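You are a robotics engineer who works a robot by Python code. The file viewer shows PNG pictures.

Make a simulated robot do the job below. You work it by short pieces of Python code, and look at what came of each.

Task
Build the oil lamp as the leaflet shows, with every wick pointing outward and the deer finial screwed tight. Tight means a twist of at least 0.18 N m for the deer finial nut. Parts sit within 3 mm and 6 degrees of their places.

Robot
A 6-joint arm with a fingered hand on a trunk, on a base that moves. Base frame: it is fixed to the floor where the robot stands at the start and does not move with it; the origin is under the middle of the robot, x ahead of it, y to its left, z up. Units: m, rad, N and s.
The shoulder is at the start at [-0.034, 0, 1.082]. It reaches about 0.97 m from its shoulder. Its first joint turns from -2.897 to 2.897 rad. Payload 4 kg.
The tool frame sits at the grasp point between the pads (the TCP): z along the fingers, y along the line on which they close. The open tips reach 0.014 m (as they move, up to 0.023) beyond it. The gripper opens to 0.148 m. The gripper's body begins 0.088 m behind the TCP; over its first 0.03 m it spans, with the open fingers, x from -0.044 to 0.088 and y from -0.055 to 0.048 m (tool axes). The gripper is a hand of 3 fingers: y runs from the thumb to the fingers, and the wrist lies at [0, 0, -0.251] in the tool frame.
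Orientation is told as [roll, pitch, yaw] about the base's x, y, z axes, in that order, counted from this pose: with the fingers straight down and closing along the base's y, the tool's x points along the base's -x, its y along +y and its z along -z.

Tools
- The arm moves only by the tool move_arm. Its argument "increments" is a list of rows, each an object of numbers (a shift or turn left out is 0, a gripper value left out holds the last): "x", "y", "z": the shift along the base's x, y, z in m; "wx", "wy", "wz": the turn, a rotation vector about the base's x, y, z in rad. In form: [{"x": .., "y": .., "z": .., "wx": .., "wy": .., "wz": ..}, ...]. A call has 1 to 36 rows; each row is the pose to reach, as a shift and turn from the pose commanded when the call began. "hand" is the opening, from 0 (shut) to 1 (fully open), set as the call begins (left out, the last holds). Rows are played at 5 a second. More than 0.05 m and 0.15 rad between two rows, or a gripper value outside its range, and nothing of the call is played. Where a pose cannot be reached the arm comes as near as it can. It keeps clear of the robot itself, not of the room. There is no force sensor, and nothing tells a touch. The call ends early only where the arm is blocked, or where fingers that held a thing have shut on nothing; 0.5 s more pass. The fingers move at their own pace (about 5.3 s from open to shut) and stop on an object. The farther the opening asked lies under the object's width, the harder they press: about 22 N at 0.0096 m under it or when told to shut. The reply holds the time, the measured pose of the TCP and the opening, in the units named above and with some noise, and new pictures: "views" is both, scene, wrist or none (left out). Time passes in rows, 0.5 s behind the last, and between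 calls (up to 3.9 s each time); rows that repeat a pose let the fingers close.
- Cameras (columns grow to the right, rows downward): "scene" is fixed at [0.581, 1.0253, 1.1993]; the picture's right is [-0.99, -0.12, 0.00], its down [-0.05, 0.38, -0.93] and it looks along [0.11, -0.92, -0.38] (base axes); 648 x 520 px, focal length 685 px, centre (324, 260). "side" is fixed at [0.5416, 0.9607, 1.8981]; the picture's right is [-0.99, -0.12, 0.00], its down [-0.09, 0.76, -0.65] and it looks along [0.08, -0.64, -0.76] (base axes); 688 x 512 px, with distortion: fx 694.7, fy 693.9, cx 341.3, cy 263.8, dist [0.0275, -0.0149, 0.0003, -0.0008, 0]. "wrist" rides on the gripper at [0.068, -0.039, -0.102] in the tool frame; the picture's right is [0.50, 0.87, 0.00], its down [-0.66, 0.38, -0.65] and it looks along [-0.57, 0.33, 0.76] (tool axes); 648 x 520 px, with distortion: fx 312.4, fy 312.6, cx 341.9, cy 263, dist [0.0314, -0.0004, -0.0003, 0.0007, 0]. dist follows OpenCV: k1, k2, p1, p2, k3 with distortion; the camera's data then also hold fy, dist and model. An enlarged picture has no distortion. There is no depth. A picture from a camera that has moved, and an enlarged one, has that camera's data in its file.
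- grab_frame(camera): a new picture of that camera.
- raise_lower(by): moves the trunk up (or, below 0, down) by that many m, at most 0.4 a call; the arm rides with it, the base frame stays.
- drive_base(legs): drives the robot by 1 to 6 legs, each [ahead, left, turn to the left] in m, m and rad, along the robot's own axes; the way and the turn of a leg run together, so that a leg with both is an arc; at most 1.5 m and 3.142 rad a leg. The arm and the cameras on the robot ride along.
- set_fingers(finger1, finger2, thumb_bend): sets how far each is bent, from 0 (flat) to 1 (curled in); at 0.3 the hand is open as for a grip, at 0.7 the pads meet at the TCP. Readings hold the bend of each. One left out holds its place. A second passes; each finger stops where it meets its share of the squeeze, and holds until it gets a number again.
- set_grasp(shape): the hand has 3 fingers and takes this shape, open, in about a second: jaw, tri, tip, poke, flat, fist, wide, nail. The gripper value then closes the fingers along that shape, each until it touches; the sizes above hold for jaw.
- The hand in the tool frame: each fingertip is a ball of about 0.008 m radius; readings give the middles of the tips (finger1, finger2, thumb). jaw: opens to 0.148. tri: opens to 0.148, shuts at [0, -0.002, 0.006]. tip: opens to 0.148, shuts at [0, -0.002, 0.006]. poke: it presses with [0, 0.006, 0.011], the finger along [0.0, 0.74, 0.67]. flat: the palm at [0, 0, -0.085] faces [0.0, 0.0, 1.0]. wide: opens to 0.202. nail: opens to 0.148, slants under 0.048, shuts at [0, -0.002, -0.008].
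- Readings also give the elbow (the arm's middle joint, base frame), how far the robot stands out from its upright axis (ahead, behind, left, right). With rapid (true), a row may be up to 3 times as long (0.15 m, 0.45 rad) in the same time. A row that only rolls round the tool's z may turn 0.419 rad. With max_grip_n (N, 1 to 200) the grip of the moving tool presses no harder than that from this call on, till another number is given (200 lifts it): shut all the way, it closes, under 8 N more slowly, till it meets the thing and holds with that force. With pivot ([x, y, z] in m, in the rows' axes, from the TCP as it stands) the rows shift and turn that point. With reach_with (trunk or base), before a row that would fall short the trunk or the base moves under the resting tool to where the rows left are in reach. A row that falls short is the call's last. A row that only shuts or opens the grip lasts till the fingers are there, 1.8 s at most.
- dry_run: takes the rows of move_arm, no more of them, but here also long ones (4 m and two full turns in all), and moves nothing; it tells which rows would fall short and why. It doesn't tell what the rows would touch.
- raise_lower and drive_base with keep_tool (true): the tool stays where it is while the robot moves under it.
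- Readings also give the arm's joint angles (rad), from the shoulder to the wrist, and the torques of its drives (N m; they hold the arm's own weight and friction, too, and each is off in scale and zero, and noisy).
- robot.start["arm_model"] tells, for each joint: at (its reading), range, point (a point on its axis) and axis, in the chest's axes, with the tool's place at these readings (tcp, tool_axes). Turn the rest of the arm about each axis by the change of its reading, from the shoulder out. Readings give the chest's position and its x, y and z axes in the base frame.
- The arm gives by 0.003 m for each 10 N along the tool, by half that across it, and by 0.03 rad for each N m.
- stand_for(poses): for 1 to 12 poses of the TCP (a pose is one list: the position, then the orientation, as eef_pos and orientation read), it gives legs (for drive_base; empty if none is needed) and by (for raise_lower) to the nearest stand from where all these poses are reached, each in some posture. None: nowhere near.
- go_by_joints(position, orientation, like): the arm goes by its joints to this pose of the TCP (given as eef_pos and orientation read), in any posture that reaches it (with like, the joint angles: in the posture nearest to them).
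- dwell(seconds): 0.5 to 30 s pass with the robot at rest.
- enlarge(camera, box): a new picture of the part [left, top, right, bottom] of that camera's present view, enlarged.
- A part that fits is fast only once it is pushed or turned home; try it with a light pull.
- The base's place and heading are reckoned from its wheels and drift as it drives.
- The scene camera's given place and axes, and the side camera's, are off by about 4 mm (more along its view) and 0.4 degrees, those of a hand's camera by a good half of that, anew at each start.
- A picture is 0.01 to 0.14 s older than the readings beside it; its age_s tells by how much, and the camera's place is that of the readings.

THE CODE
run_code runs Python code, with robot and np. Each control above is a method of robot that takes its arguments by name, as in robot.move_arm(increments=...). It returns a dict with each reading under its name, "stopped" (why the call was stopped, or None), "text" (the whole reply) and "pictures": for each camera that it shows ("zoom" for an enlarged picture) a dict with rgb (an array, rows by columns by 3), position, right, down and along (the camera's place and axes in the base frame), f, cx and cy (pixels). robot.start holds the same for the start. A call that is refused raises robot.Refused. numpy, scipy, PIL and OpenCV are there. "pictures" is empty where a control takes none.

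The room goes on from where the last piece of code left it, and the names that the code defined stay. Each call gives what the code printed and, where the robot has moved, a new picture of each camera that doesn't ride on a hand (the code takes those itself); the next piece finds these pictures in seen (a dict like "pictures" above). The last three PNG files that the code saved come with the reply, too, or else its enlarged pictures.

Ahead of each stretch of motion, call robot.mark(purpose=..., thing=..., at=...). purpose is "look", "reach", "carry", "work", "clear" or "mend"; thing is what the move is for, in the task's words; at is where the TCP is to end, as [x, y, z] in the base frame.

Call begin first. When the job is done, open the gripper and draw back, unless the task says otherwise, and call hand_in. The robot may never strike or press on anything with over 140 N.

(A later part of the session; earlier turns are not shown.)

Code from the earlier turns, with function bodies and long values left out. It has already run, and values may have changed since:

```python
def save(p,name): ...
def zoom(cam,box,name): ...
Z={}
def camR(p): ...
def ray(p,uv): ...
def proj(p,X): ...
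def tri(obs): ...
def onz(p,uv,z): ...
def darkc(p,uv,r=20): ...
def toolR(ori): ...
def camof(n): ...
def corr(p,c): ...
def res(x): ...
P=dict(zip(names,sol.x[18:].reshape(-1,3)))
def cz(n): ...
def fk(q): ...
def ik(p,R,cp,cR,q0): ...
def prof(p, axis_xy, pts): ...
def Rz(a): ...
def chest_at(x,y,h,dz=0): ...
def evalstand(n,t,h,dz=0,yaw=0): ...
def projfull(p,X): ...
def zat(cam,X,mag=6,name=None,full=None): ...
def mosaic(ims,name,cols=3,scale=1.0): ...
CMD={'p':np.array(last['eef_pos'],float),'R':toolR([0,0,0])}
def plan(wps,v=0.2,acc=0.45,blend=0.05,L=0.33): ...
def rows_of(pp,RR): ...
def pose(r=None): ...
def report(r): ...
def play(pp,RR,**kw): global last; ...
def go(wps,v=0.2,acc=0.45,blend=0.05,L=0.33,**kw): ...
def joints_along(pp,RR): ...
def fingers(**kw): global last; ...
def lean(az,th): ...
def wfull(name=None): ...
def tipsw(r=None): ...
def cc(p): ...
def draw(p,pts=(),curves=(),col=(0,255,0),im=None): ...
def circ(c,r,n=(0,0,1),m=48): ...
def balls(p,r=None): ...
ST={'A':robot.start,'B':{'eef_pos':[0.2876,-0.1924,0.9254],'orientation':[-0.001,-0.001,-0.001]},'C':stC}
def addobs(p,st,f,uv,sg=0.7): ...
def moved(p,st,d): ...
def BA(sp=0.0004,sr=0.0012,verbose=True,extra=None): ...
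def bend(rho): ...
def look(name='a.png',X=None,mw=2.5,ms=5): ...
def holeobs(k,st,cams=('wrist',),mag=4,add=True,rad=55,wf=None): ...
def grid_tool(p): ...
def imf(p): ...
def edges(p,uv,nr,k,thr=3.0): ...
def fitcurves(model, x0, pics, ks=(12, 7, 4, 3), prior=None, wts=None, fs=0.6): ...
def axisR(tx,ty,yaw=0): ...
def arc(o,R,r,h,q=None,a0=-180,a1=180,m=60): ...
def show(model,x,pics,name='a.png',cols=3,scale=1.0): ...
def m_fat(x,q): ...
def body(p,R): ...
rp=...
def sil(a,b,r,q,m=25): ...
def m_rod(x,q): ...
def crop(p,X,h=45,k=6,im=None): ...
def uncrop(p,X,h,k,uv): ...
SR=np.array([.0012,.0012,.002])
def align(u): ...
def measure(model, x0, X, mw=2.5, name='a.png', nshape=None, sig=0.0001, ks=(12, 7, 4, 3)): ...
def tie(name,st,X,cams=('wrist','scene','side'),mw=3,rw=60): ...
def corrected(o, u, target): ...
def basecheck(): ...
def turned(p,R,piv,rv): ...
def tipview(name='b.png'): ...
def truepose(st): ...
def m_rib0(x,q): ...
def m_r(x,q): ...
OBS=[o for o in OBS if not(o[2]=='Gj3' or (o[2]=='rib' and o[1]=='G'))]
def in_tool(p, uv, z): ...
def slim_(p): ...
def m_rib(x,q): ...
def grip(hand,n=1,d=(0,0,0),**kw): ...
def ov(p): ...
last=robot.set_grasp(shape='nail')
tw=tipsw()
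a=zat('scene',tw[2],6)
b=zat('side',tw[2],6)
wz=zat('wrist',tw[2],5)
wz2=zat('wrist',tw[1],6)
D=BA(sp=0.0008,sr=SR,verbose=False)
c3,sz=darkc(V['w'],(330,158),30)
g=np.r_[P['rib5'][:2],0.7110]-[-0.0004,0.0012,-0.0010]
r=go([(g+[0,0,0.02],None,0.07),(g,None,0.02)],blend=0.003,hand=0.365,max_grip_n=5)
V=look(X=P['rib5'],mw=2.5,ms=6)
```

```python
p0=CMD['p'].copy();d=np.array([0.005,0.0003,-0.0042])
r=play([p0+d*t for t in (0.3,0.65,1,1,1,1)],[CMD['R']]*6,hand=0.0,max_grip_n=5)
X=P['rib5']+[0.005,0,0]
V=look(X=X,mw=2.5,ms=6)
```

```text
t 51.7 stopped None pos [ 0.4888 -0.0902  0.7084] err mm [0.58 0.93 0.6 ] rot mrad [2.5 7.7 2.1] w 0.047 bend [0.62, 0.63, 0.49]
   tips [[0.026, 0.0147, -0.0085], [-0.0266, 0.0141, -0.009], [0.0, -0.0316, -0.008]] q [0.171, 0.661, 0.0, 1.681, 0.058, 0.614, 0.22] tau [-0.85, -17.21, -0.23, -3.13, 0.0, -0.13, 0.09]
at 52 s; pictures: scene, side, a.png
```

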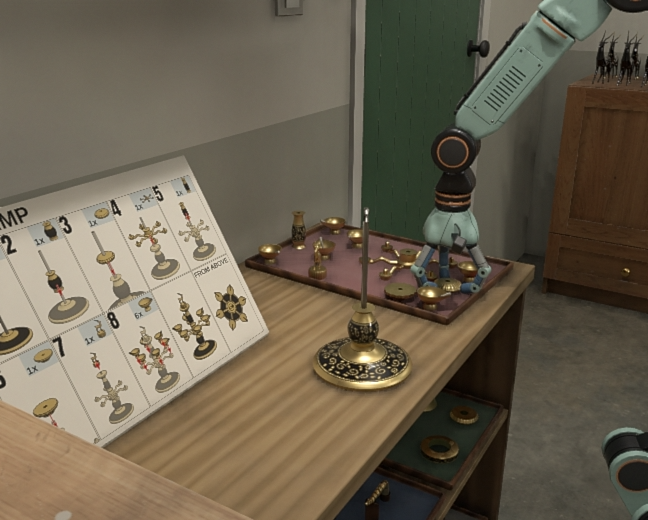

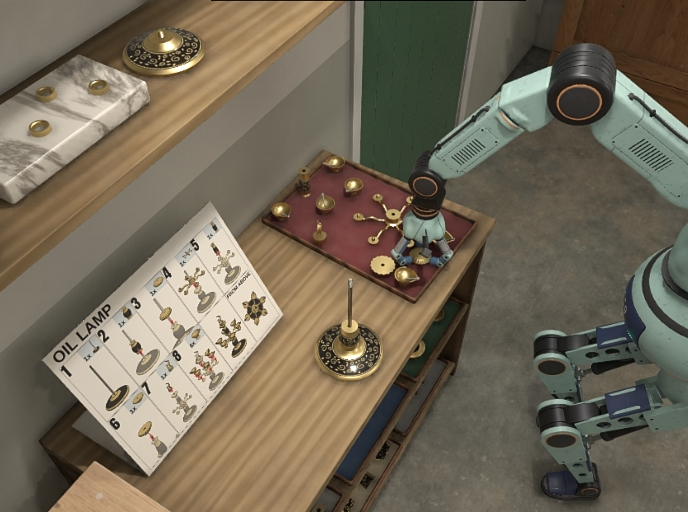

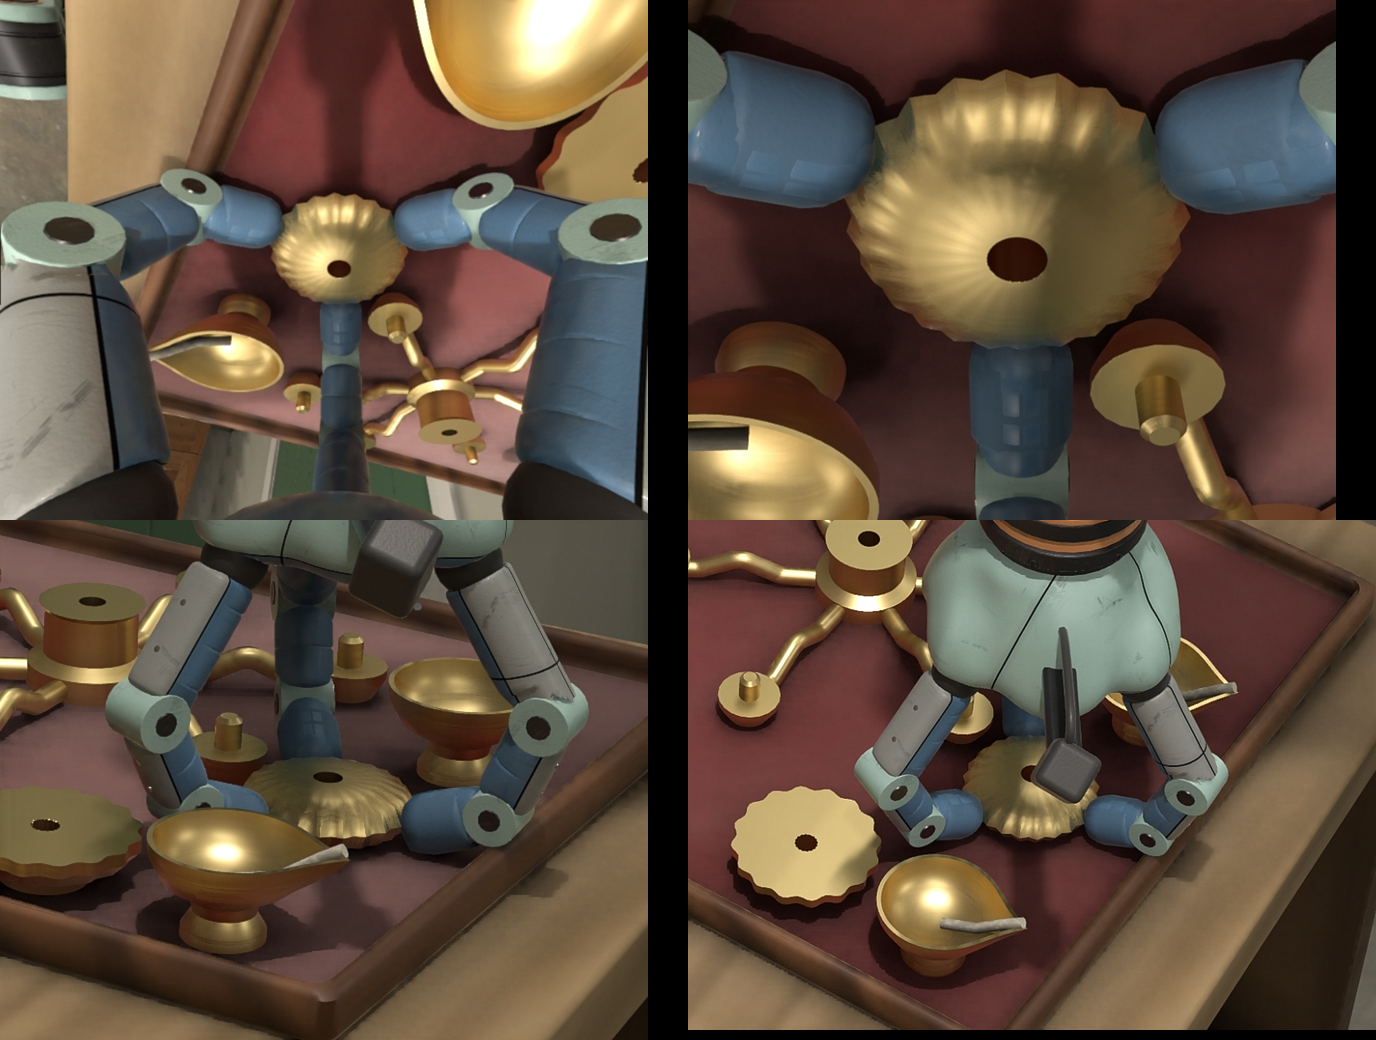

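```python
robot.mark(purpose='carry',thing='the ribbed disc (leaflet step 3)',at=list(map(float,np.r_[P['rodtop'][:2],0.852])))
p0=CMD['p'].copy()
r=play([p0+[0,0,t] for t in (0,0.001,0.004,0.008,0.010)],[CMD['R']]*5)
V=look(X=X+[0,0,0.008],mw=2.5,ms=6)
```

```text
t 53.0 stopped None pos [ 0.489  -0.0913  0.7181] err mm [ 0.78 -0.17  0.3 ] rot mrad [-0.1  4.5 -1.9] w 0.0458 bend [0.63, 0.63, 0.5]
   tips [[0.0262, 0.0135, -0.0081], [-0.0247, 0.0139, -0.0095], [0.0003, -0.0324, -0.0082]] q [0.171, 0.644, 0.0, 1.686, 0.056, 0.623, 0.222] tau [-0.39, -18.83, 0.03, -4.17, -0.08, 0.19, 0.09]
at 53 s; pictures: scene, side, a.png
```

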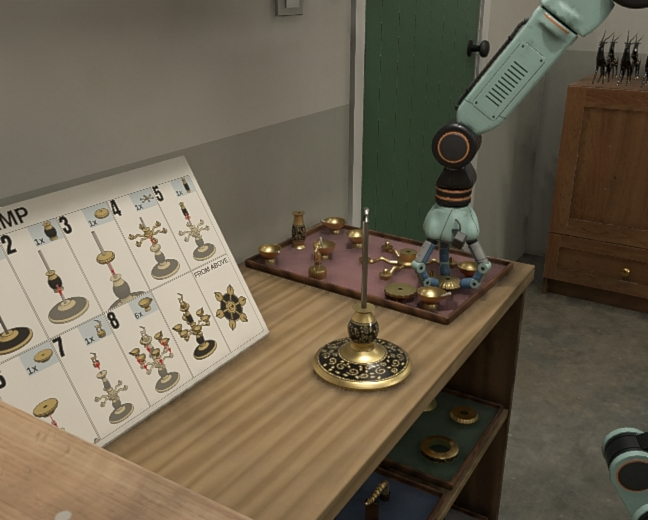

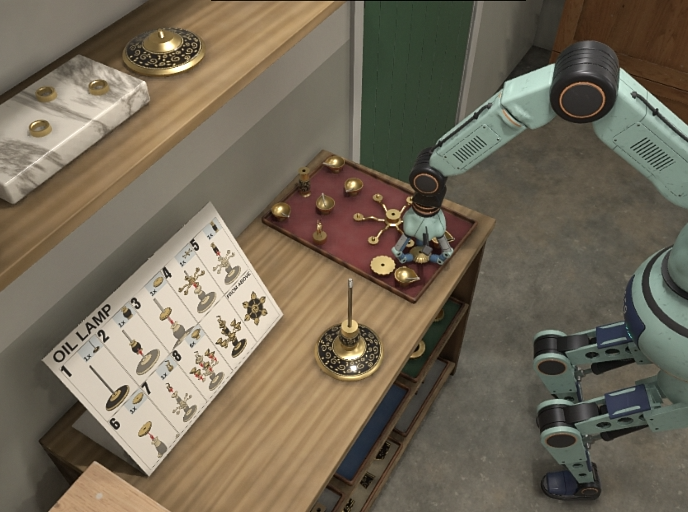

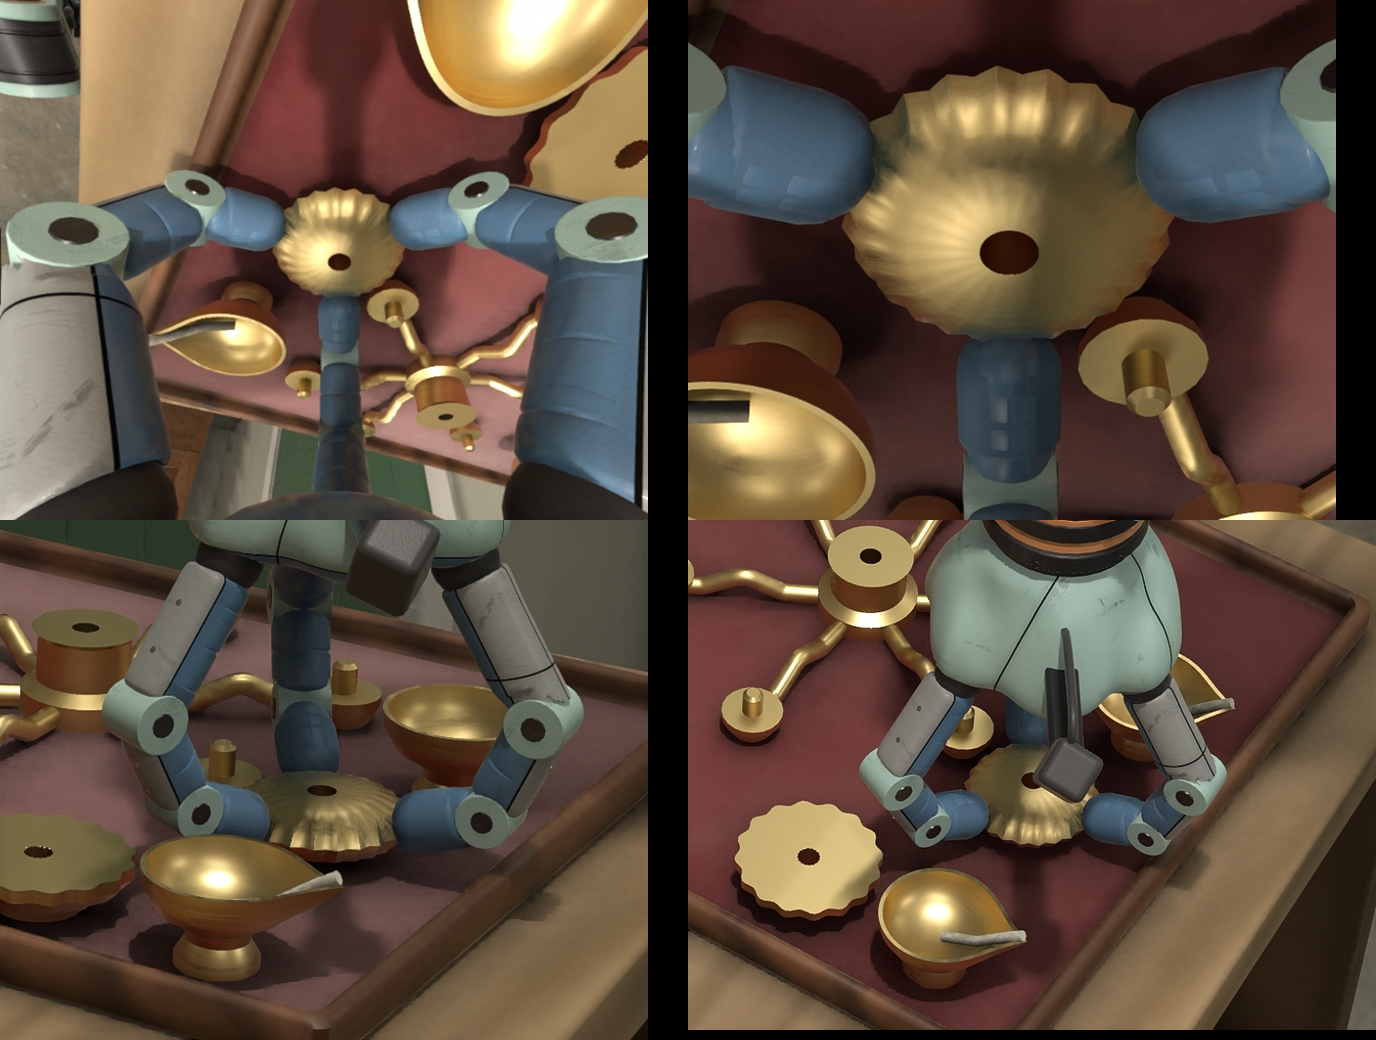

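```python
def holepix(seed):
    wf=wfull();z=robot.enlarge(camera='wrist',box=[260,195,422,325])['pictures']['zoom'];z['cam']='wrist'
    uv=((seed[0]-341.9)/312.4*z['f']+z['cx'],(seed[1]-263)/312.6*z['f']+z['cy']);c,sz=darkc(z,uv,70)
    return np.round([(c[0]-z['cx'])/z['f']*312.4+341.9,(c[1]-z['cy'])/z['f']*312.6+263],2),sz
print(holepix((339,261)))
last=robot.dwell(seconds=1.0);report(last)
print(holepix((339,261)))
V=look(X=X+[0,0,0.008],mw=2.5,ms=6)
```

```text
(array([344.26, 263.89]), (np.int64(117), np.int64(126)))
t 54.0 stopped None pos [ 0.4889 -0.0913  0.718 ] err mm [ 0.68 -0.17  0.2 ] rot mrad [-0.1  4.5 -1.9] w 0.0458 bend [0.63, 0.63, 0.5]
   tips [[0.0262, 0.0135, -0.0081], [-0.0247, 0.0139, -0.0095], [0.0003, -0.0324, -0.0082]] q [0.171, 0.646, 0.0, 1.684, 0.056, 0.623, 0.222] tau [-0.26, -19.06, 0.25, -3.96, 0.04, 0.05, 0.08]
(array([344.15, 264.26]), (np.int64(115), np.int64(114)))
at 54 s; pictures: scene, side, a.png
```

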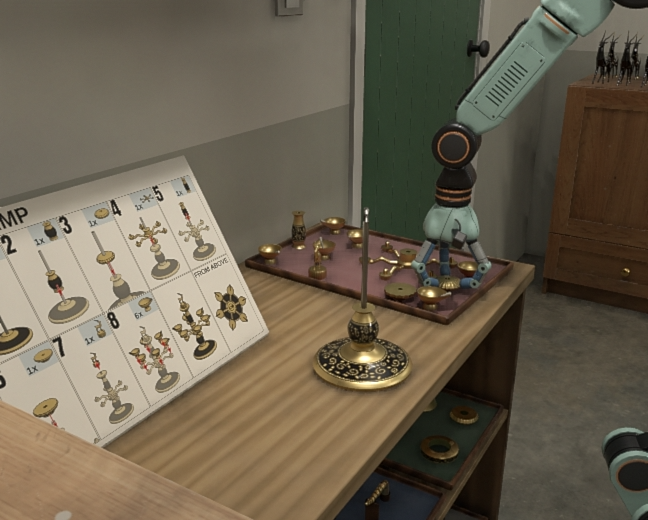

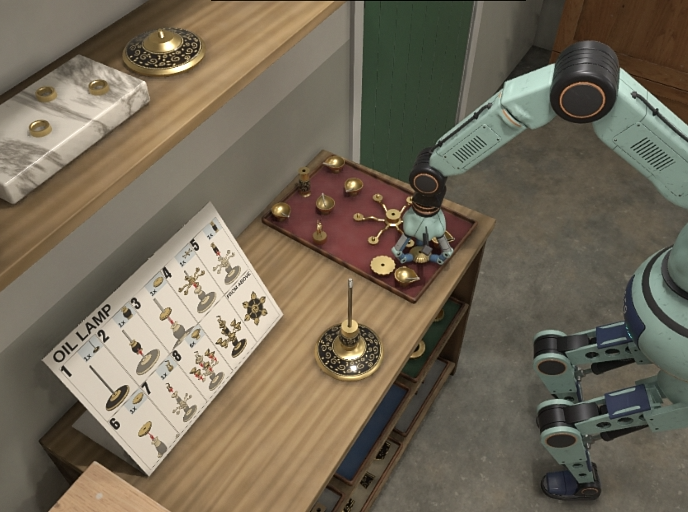

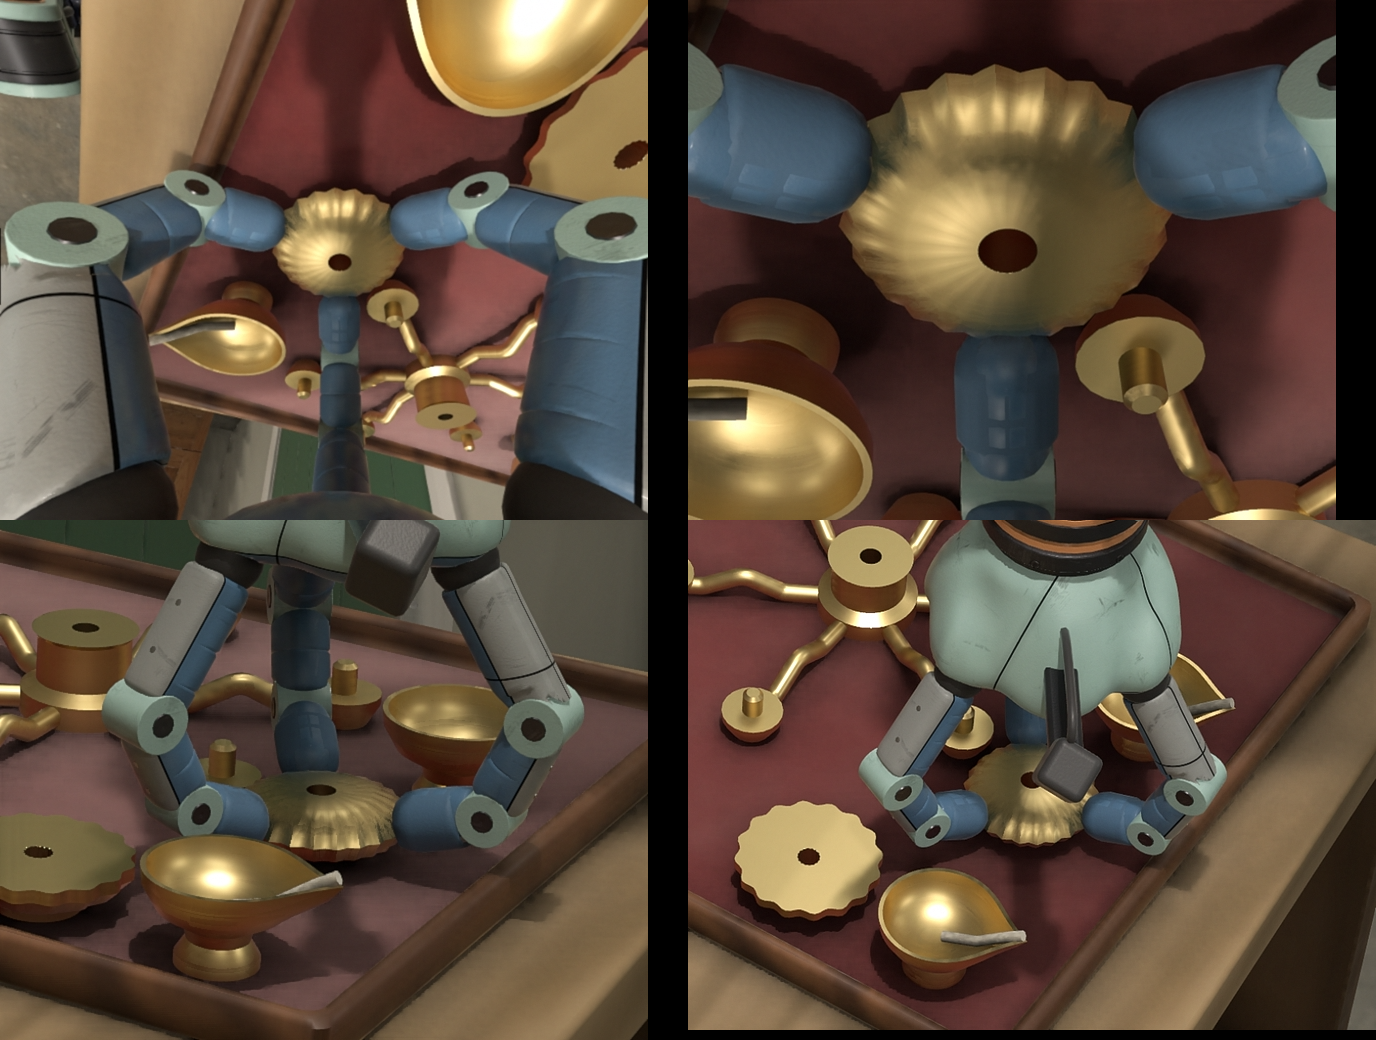

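```python
def m_rib(x,q):
    o=x[:3];R=axisR(*x[3:5]);cu=[arc(o,R,x[5],0,m=60)]
    if q['cam']=='wrist': cu+=[arc(o,R,x[6],x[7],q,-38,38,40),arc(o,R,x[6],x[7],q,85,160,40),arc(o,R,x[6],x[7],q,-160,-85,40)]
    else: cu+=[arc(o,R,x[6],x[7],q,-35,35,30)]
    return cu
top,e=tri([(cc(V['w']),darkc(V['w'],(319,250),36)[0]),(cc(V['sc']),darkc(V['sc'],(320,270),20)[0])]);print(top,e)
x=measure(m_rib,np.r_[top,0,0,.0043,.0253,-.0079],top,nshape=3,ks=(8,5,4),name='b.png');xrib=x
hold={'o':CMD['R'].T@(x[:3]-CMD['p']),'R':CMD['R'].T@axisR(*x[3:5])};print(hold['o'],np.degrees(x[3:5]))
```

```text
[ 0.488  -0.0925  0.7261] [np.float64(0.0001299775220432771), np.float64(0.0001299775220432931)]
fit [ 0.488  -0.0902  0.7271  0.0227  0.0188  0.0042  0.0253 -0.0074 -0.0008 -0.0004  0.0008] 0.43 330
[ 0.0007 -0.0006 -0.0093] [1.2997 1.0791]
at 54 s; pictures: b.png
```

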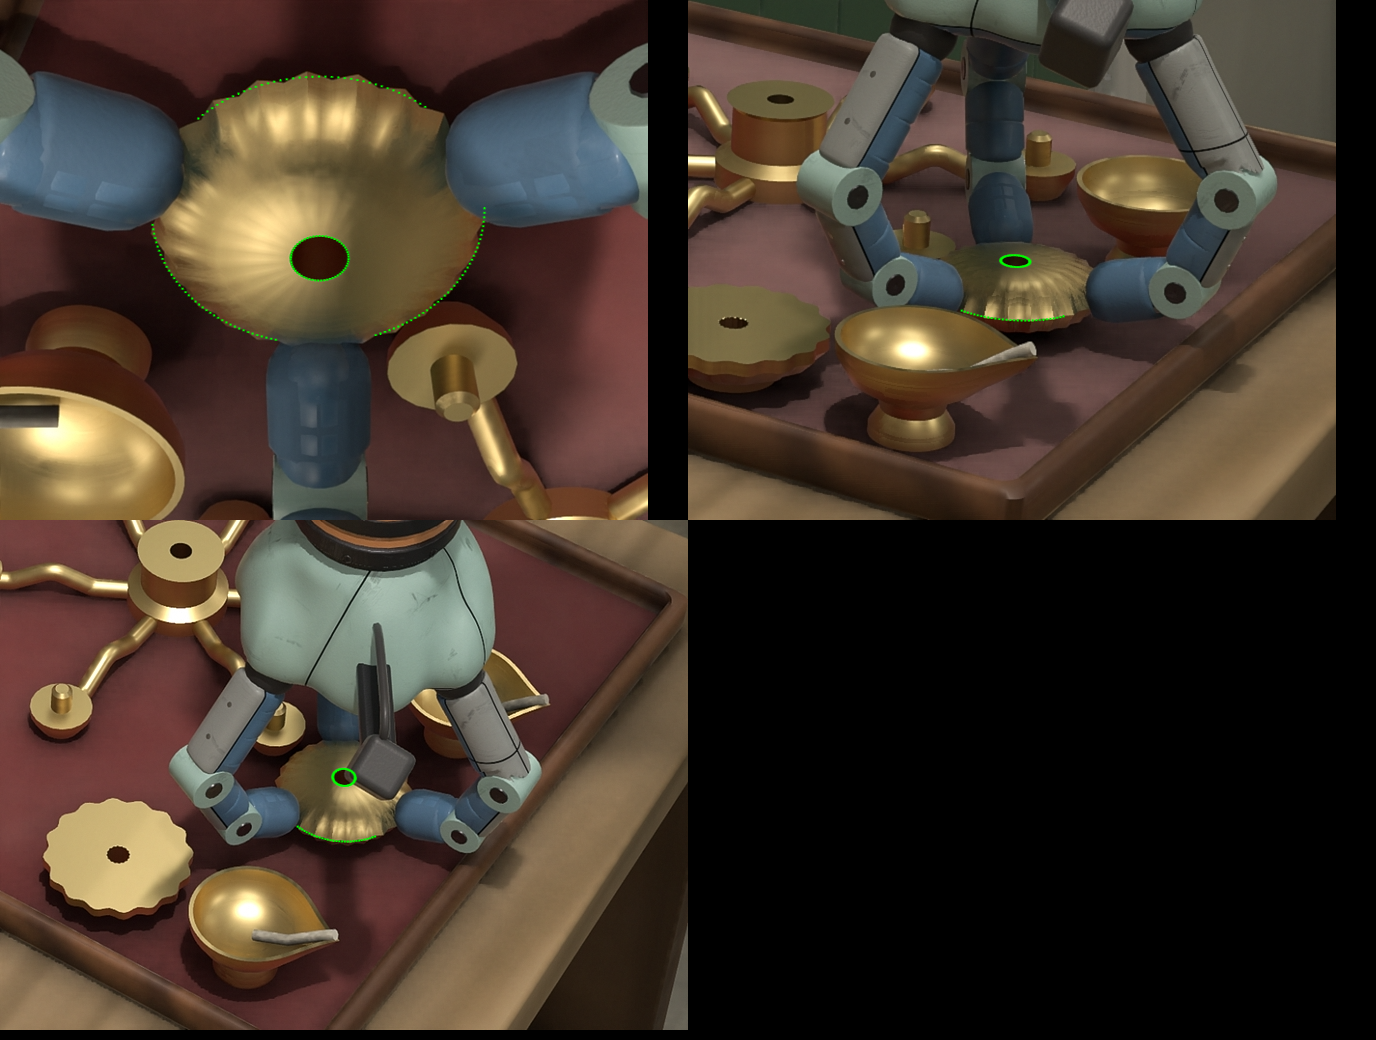

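```python
Rn=Rz(np.radians(22))@align(axisR(*x[3:5])[:,2])@CMD['R']
hov=P['rodtop']+[0,0,0.0157+0.007]-Rn@hold['o']
up=CMD['p']+[0,0,0.07];mid=np.r_[CMD['p'][:2]+(hov-CMD['p'])[:2]*0.6,hov[2]+0.012]
wps=[(up,None,0.08),(mid,Rz(np.radians(-6))@Rn),(hov,Rn)]
r=go(wps,v=0.14,acc=0.2,blend=[0.035,0.08])
x=measure(m_rib,np.r_[CMD['p']+CMD['R']@hold['o']-[0,0,0.001],0,0,xrib[5:]],P['rodtop']+[0,0,0.015],nshape=3,ks=(16,10,6,4))
u=axisR(*x[3:5])[:,2];bot=x[:3]-u*0.0157;print('bottom - rod tip, mm',(bot-P['rodtop'])*1e3,'tilt deg',np.degrees(x[3:5]))
```

```text
t 58.6 stopped None pos [0.6195 0.1764 0.9481] err mm [-0.74 -0.47 -0.39] rot mrad [-2.6  1.7 -5. ] w 0.0458 bend [0.63, 0.63, 0.5]
   tips [[0.0262, 0.0135, -0.0081], [-0.0247, 0.0139, -0.0095], [0.0003, -0.0324, -0.0082]] q [-0.276, 0.771, 0.0, 0.691, -0.033, 1.471, 0.33] tau [-1.94, -23.09, 0.17, -6.4, 0.13, -0.04, 0.01]
fit [ 0.6183  0.1769  0.9578  0.0054 -0.0071  0.0043  0.0253 -0.0074  0.0014 -0.0002  0.    ] 0.37 322
bottom - rod tip, mm [-1.2994 -0.4223  7.0058] tilt deg [ 0.3066 -0.4096]
at 59 s; pictures: scene, side, a.png
```

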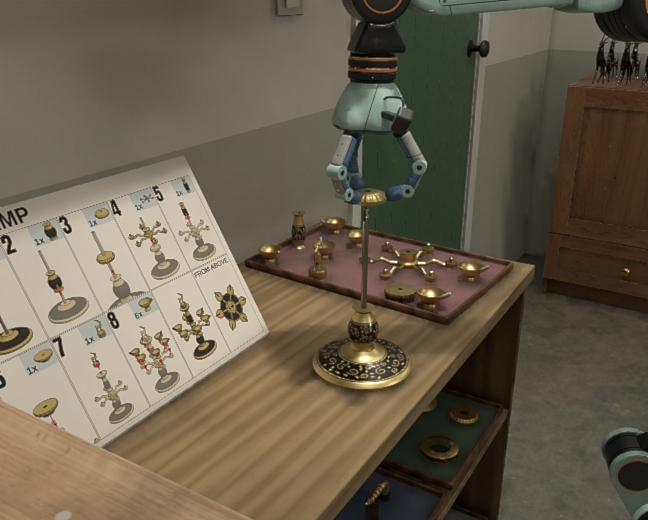

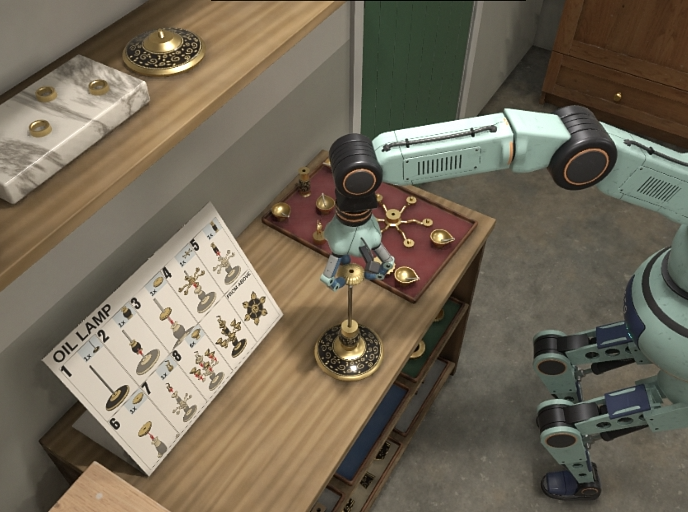

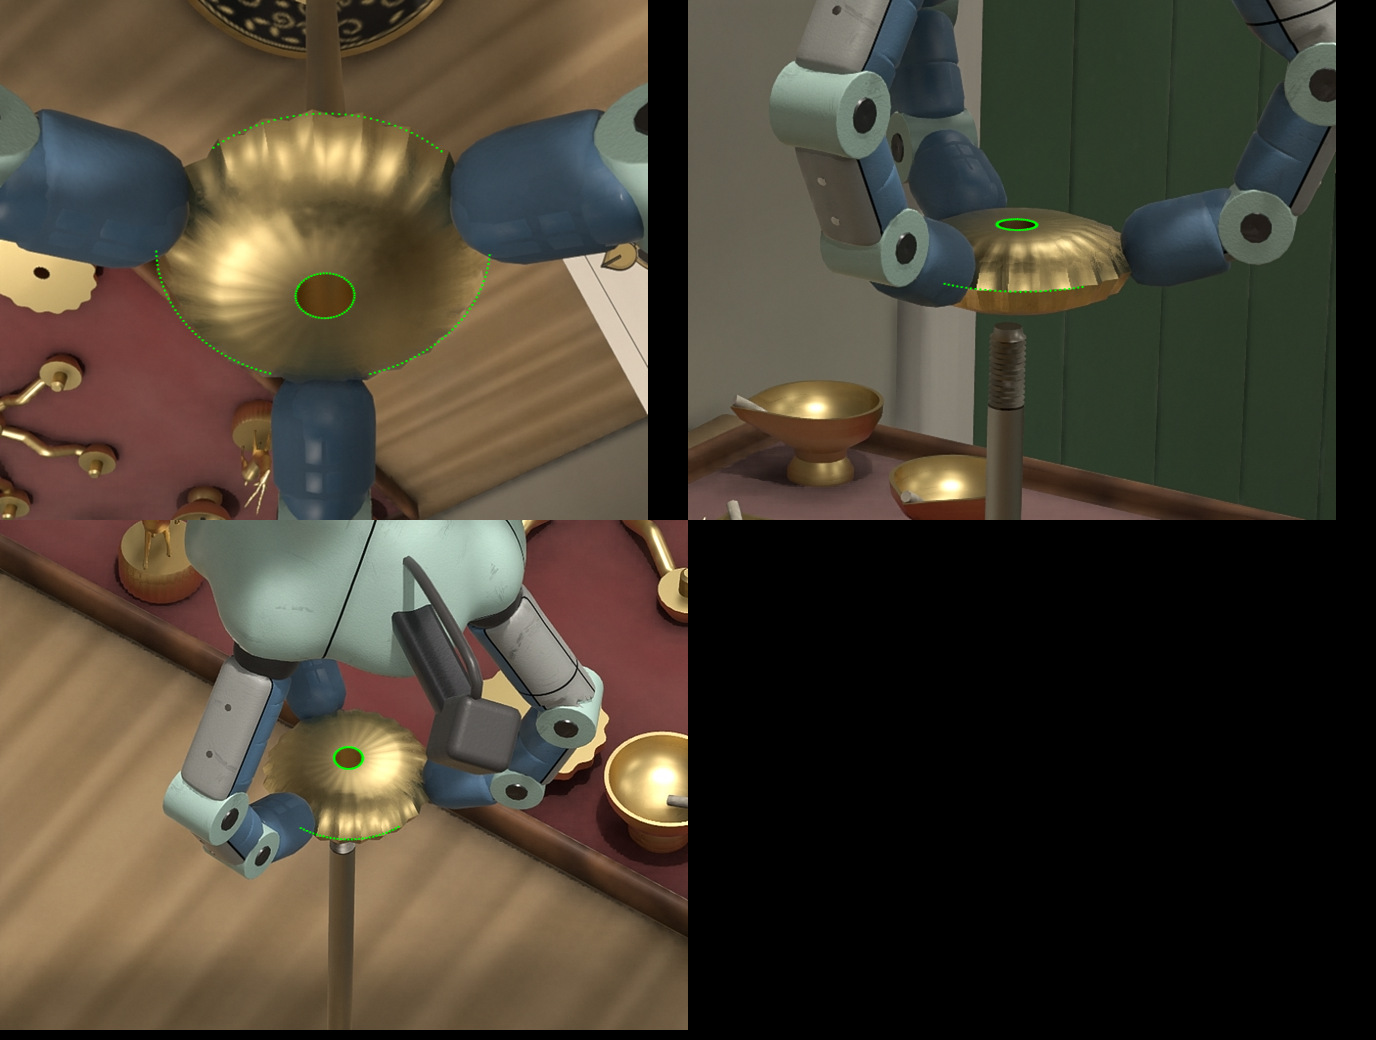

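```python
def m_base0(x,q):
    o=np.r_[x[:2],0];return [arc(o,np.eye(3),x[2],x[3],q,-110,110,90),arc(o,np.eye(3),x[4],x[5],q,-125,125,140)]
xy0=P['rodbot'][:2].copy();pics=[Z['sib'],Z['scb'],rp[3]]
xb0,e,n=fitcurves(m_base0,np.r_[xy0,.0315,.7205,.0650,.7075],pics,ks=(8,5,3,2),prior=lambda x:(x[:2]-xy0)/1e-4);print(xb0,e,n,xy0)
show(m_base0,xb0,pics,'b.png',2)
def baseshift(guess=(0,0),name=None):
    X=P['rodbot']-[0,0,0.015]+np.r_[guess,0];ps=[zat('side',X,6),zat('scene',X,5)]
    m=lambda x,q:m_base0(np.r_[x,xb0[2:]],q)
    x,e,n=fitcurves(m,xb0[:2]+guess,ps,ks=(8,4,2.5,2))
    if name: show(m,x,ps,name,2)
    print('base shift mm',np.round((x-xb0[:2])*1e3,2),round(e,2),n);return np.r_[x-xb0[:2],0]
bs=baseshift(name='c.png')
```

```text
[0.6195 0.1781 0.0317 0.7237 0.0647 0.7124] 0.23914328679063596 602 [0.6195 0.1775]
base shift mm [-0.01 -0.02] 0.29 332
at 59 s; pictures: b.png, c.png
```

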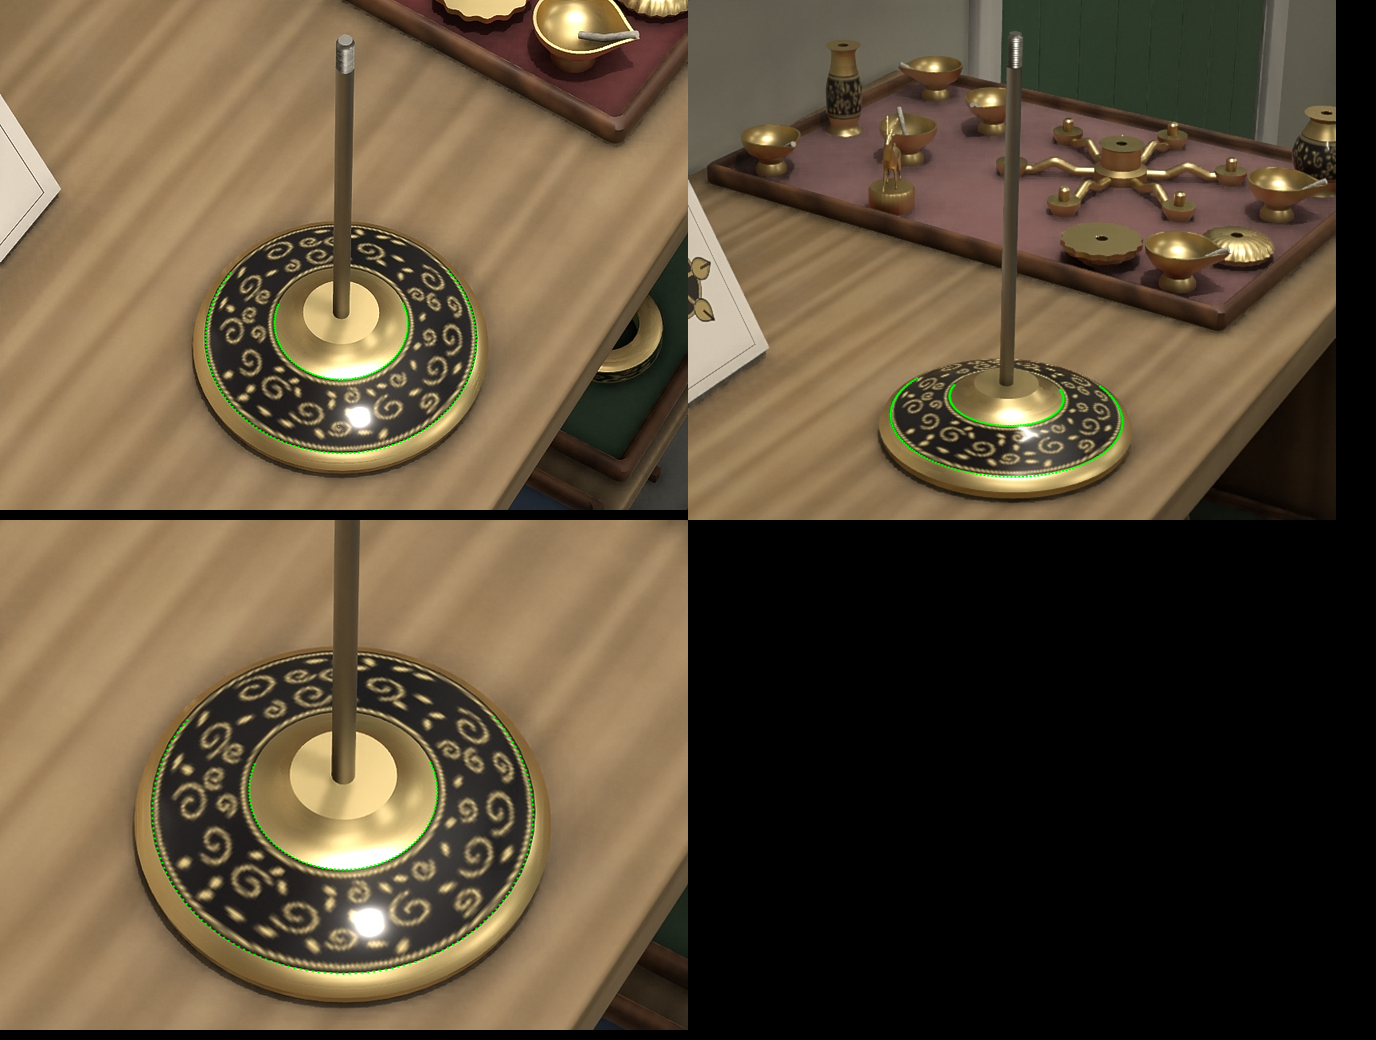

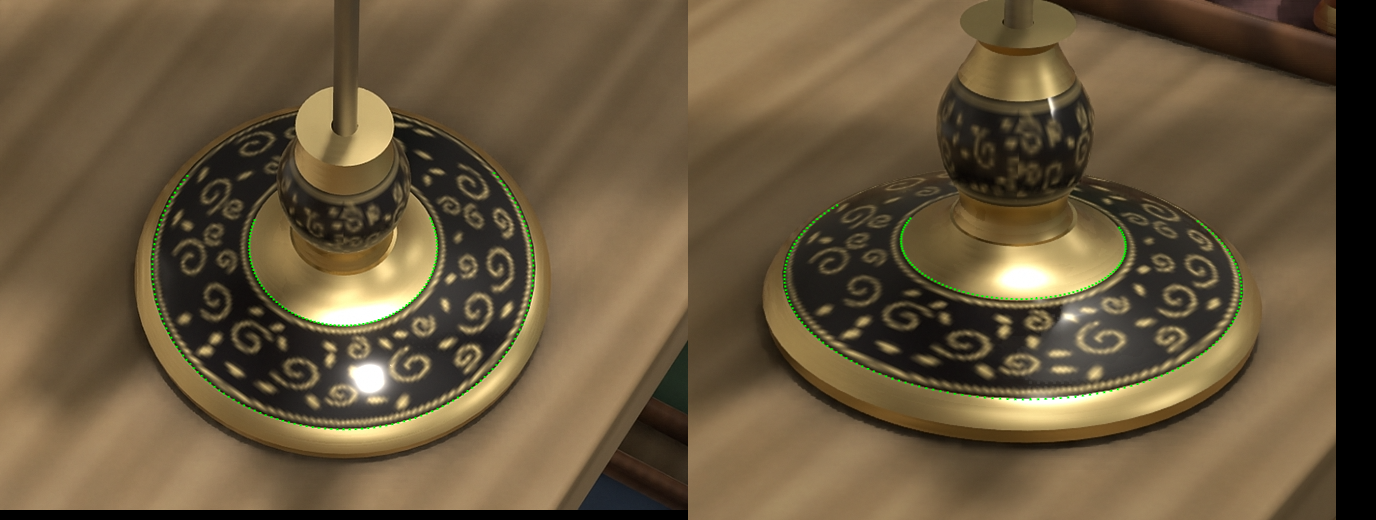

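```python
ST['L']=last;tie('Lhole','L',x[:3],rw=45)
p1=CMD['p']+[0.0010,0.0003,-0.004]
r=go([(p1,None,0.015),(p1-[0,0,0.022],None,0.02)],blend=0.001)
x=measure(m_rib,np.r_[P['rodtop'][:2],x[2]-0.026,0,0,xrib[5:]],P['rodtop']+[0,0,-0.005],nshape=3,ks=(12,6,4))
print('top - rod tip, mm',(x[:3]-P['rodtop'])*1e3,'tilt deg',np.degrees(x[3:5]))
```

```text
Lhole wrist [ 9.1 12.5] (91, 91)
Lhole scene [-0.5 -0.2] (41, 11)
Lhole side [-0.   0.1] (29, 22)
t 60.6 stopped None pos [0.6207 0.1764 0.9211] err mm [-0.54 -0.77 -1.39] rot mrad [-0.7 -0.4  5. ] w 0.0458 bend [0.63, 0.63, 0.5]
   tips [[0.0262, 0.0135, -0.0081], [-0.0247, 0.0139, -0.0095], [0.0003, -0.0324, -0.0082]] q [-0.272, 0.777, 0.0, 0.754, -0.033, 1.401, 0.321] tau [-1.6, -22.73, -0.39, -5.84, 0.11, -0.06, 0.07]
fit [ 0.6198  0.1772  0.9318  0.0197  0.0104  0.0043  0.0257 -0.0072  0.0007 -0.0006 -0.0014] 0.61 290
top - rod tip, mm [ 0.2404 -0.1704 -3.2867] tilt deg [1.1307 0.594 ]
at 61 s; pictures: scene, side, a.png
```

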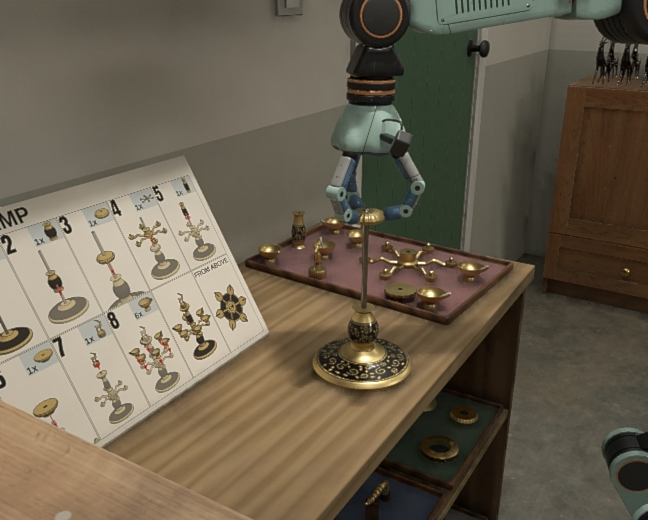

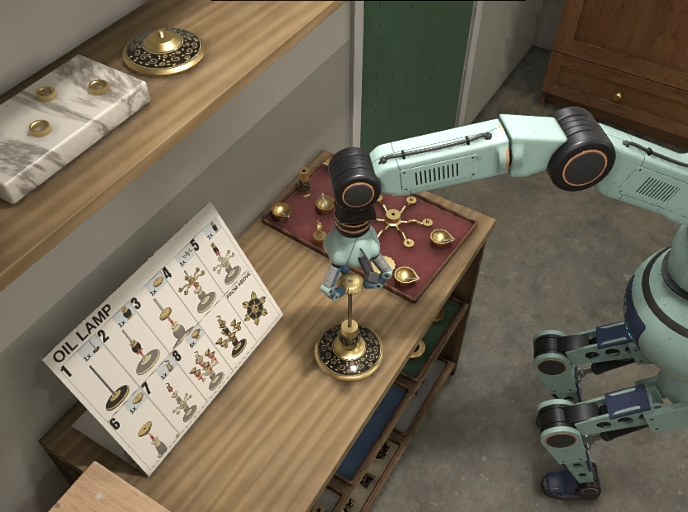

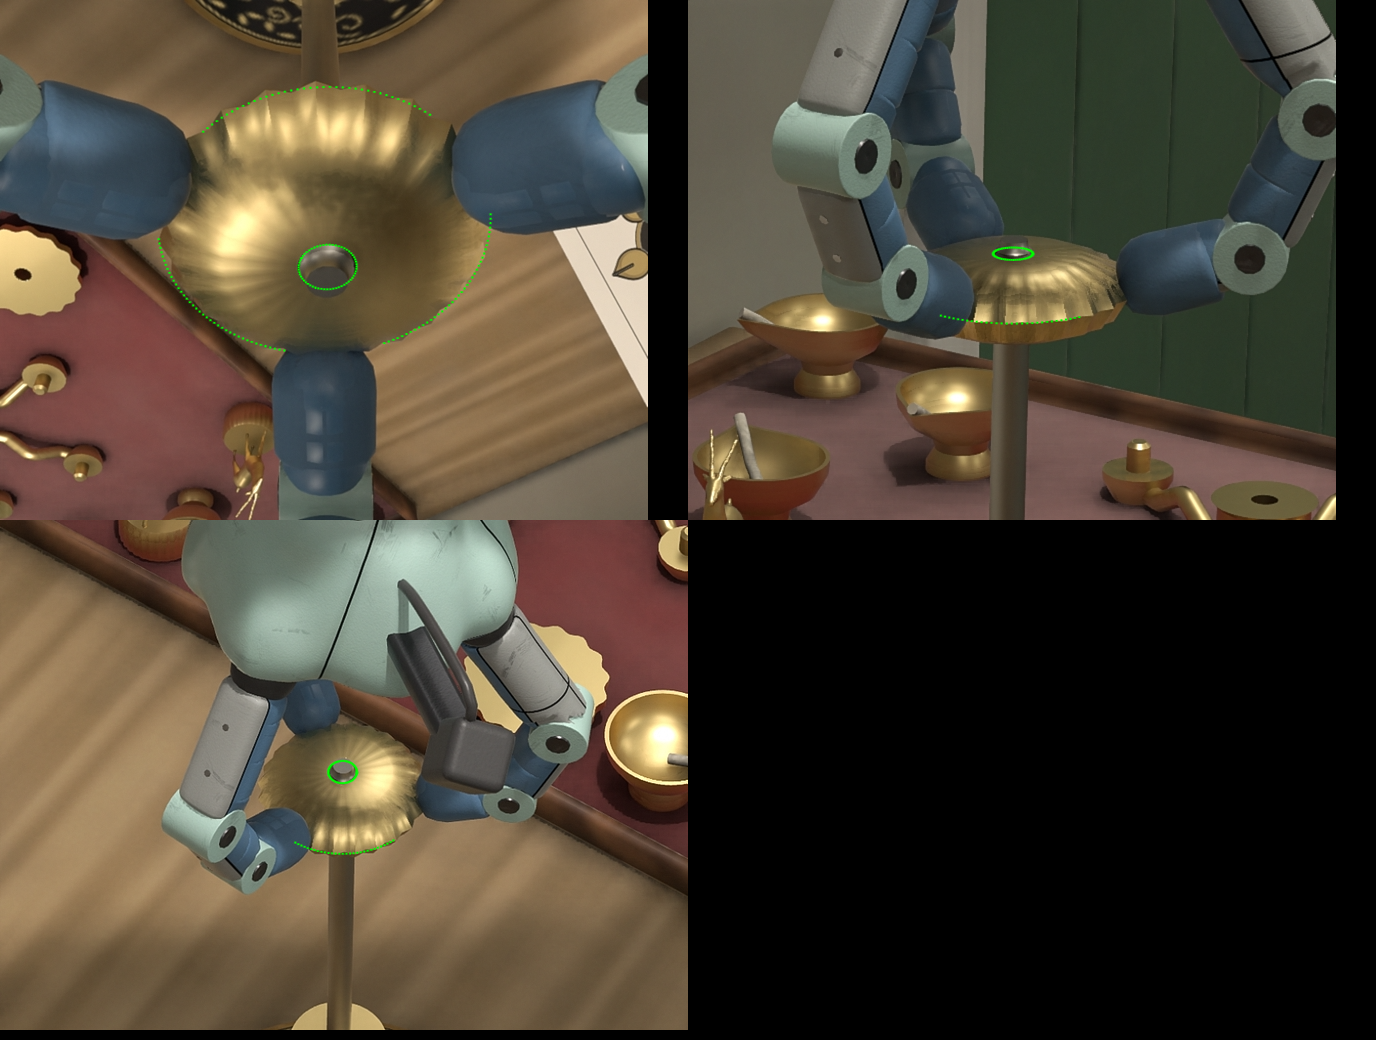

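```python
OBS=[o for o in OBS if o[2]!='Lhole']
r=go([(CMD['p']-[0.0001,0,0.0675],None)],v=0.06)
robot.mark(purpose='clear',thing='the ribbed disc (leaflet step 3)',at=[float(CMD['p'][0]),float(CMD['p'][1]),0.97])
last=robot.set_grasp(shape='jaw');report(last)
V=look(X=np.r_[P['rodtop'][:2],0.82],mw=2,ms=5)
```

```text
t 62.4 stopped None pos [0.6194 0.1785 0.854 ] err mm [-1.74  1.33 -0.99] rot mrad [-0.6  1.6  5. ] w 0.0427 bend [0.63, 0.63, 0.51]
   tips [[0.0262, 0.0135, -0.0081], [-0.0263, 0.0129, -0.0088], [-0.0003, -0.0295, -0.0079]] q [-0.269, 0.813, 0.0, 0.88, -0.033, 1.241, 0.323] tau [-2.44, -23.01, -0.06, -5.44, 0.33, 0.22, 0.01]
t 63.3 stopped None pos [0.6192 0.1787 0.8545] err mm [-1.94  1.53 -0.49] rot mrad [-0.7 -0.4  5. ] w 0.1428 bend [0.32, 0.32, 0.32]
   tips [[0.0678, 0.0394, 0.0065], [-0.0675, 0.0392, 0.0065], [0.0, -0.0804, 0.0062]] q [-0.271, 0.813, 0.0, 0.881, -0.033, 1.239, 0.323] tau [-2.28, -21.72, -0.52, -5.92, 0.06, -0.02, 0.04]
at 63 s; pictures: scene, side, a.png
```

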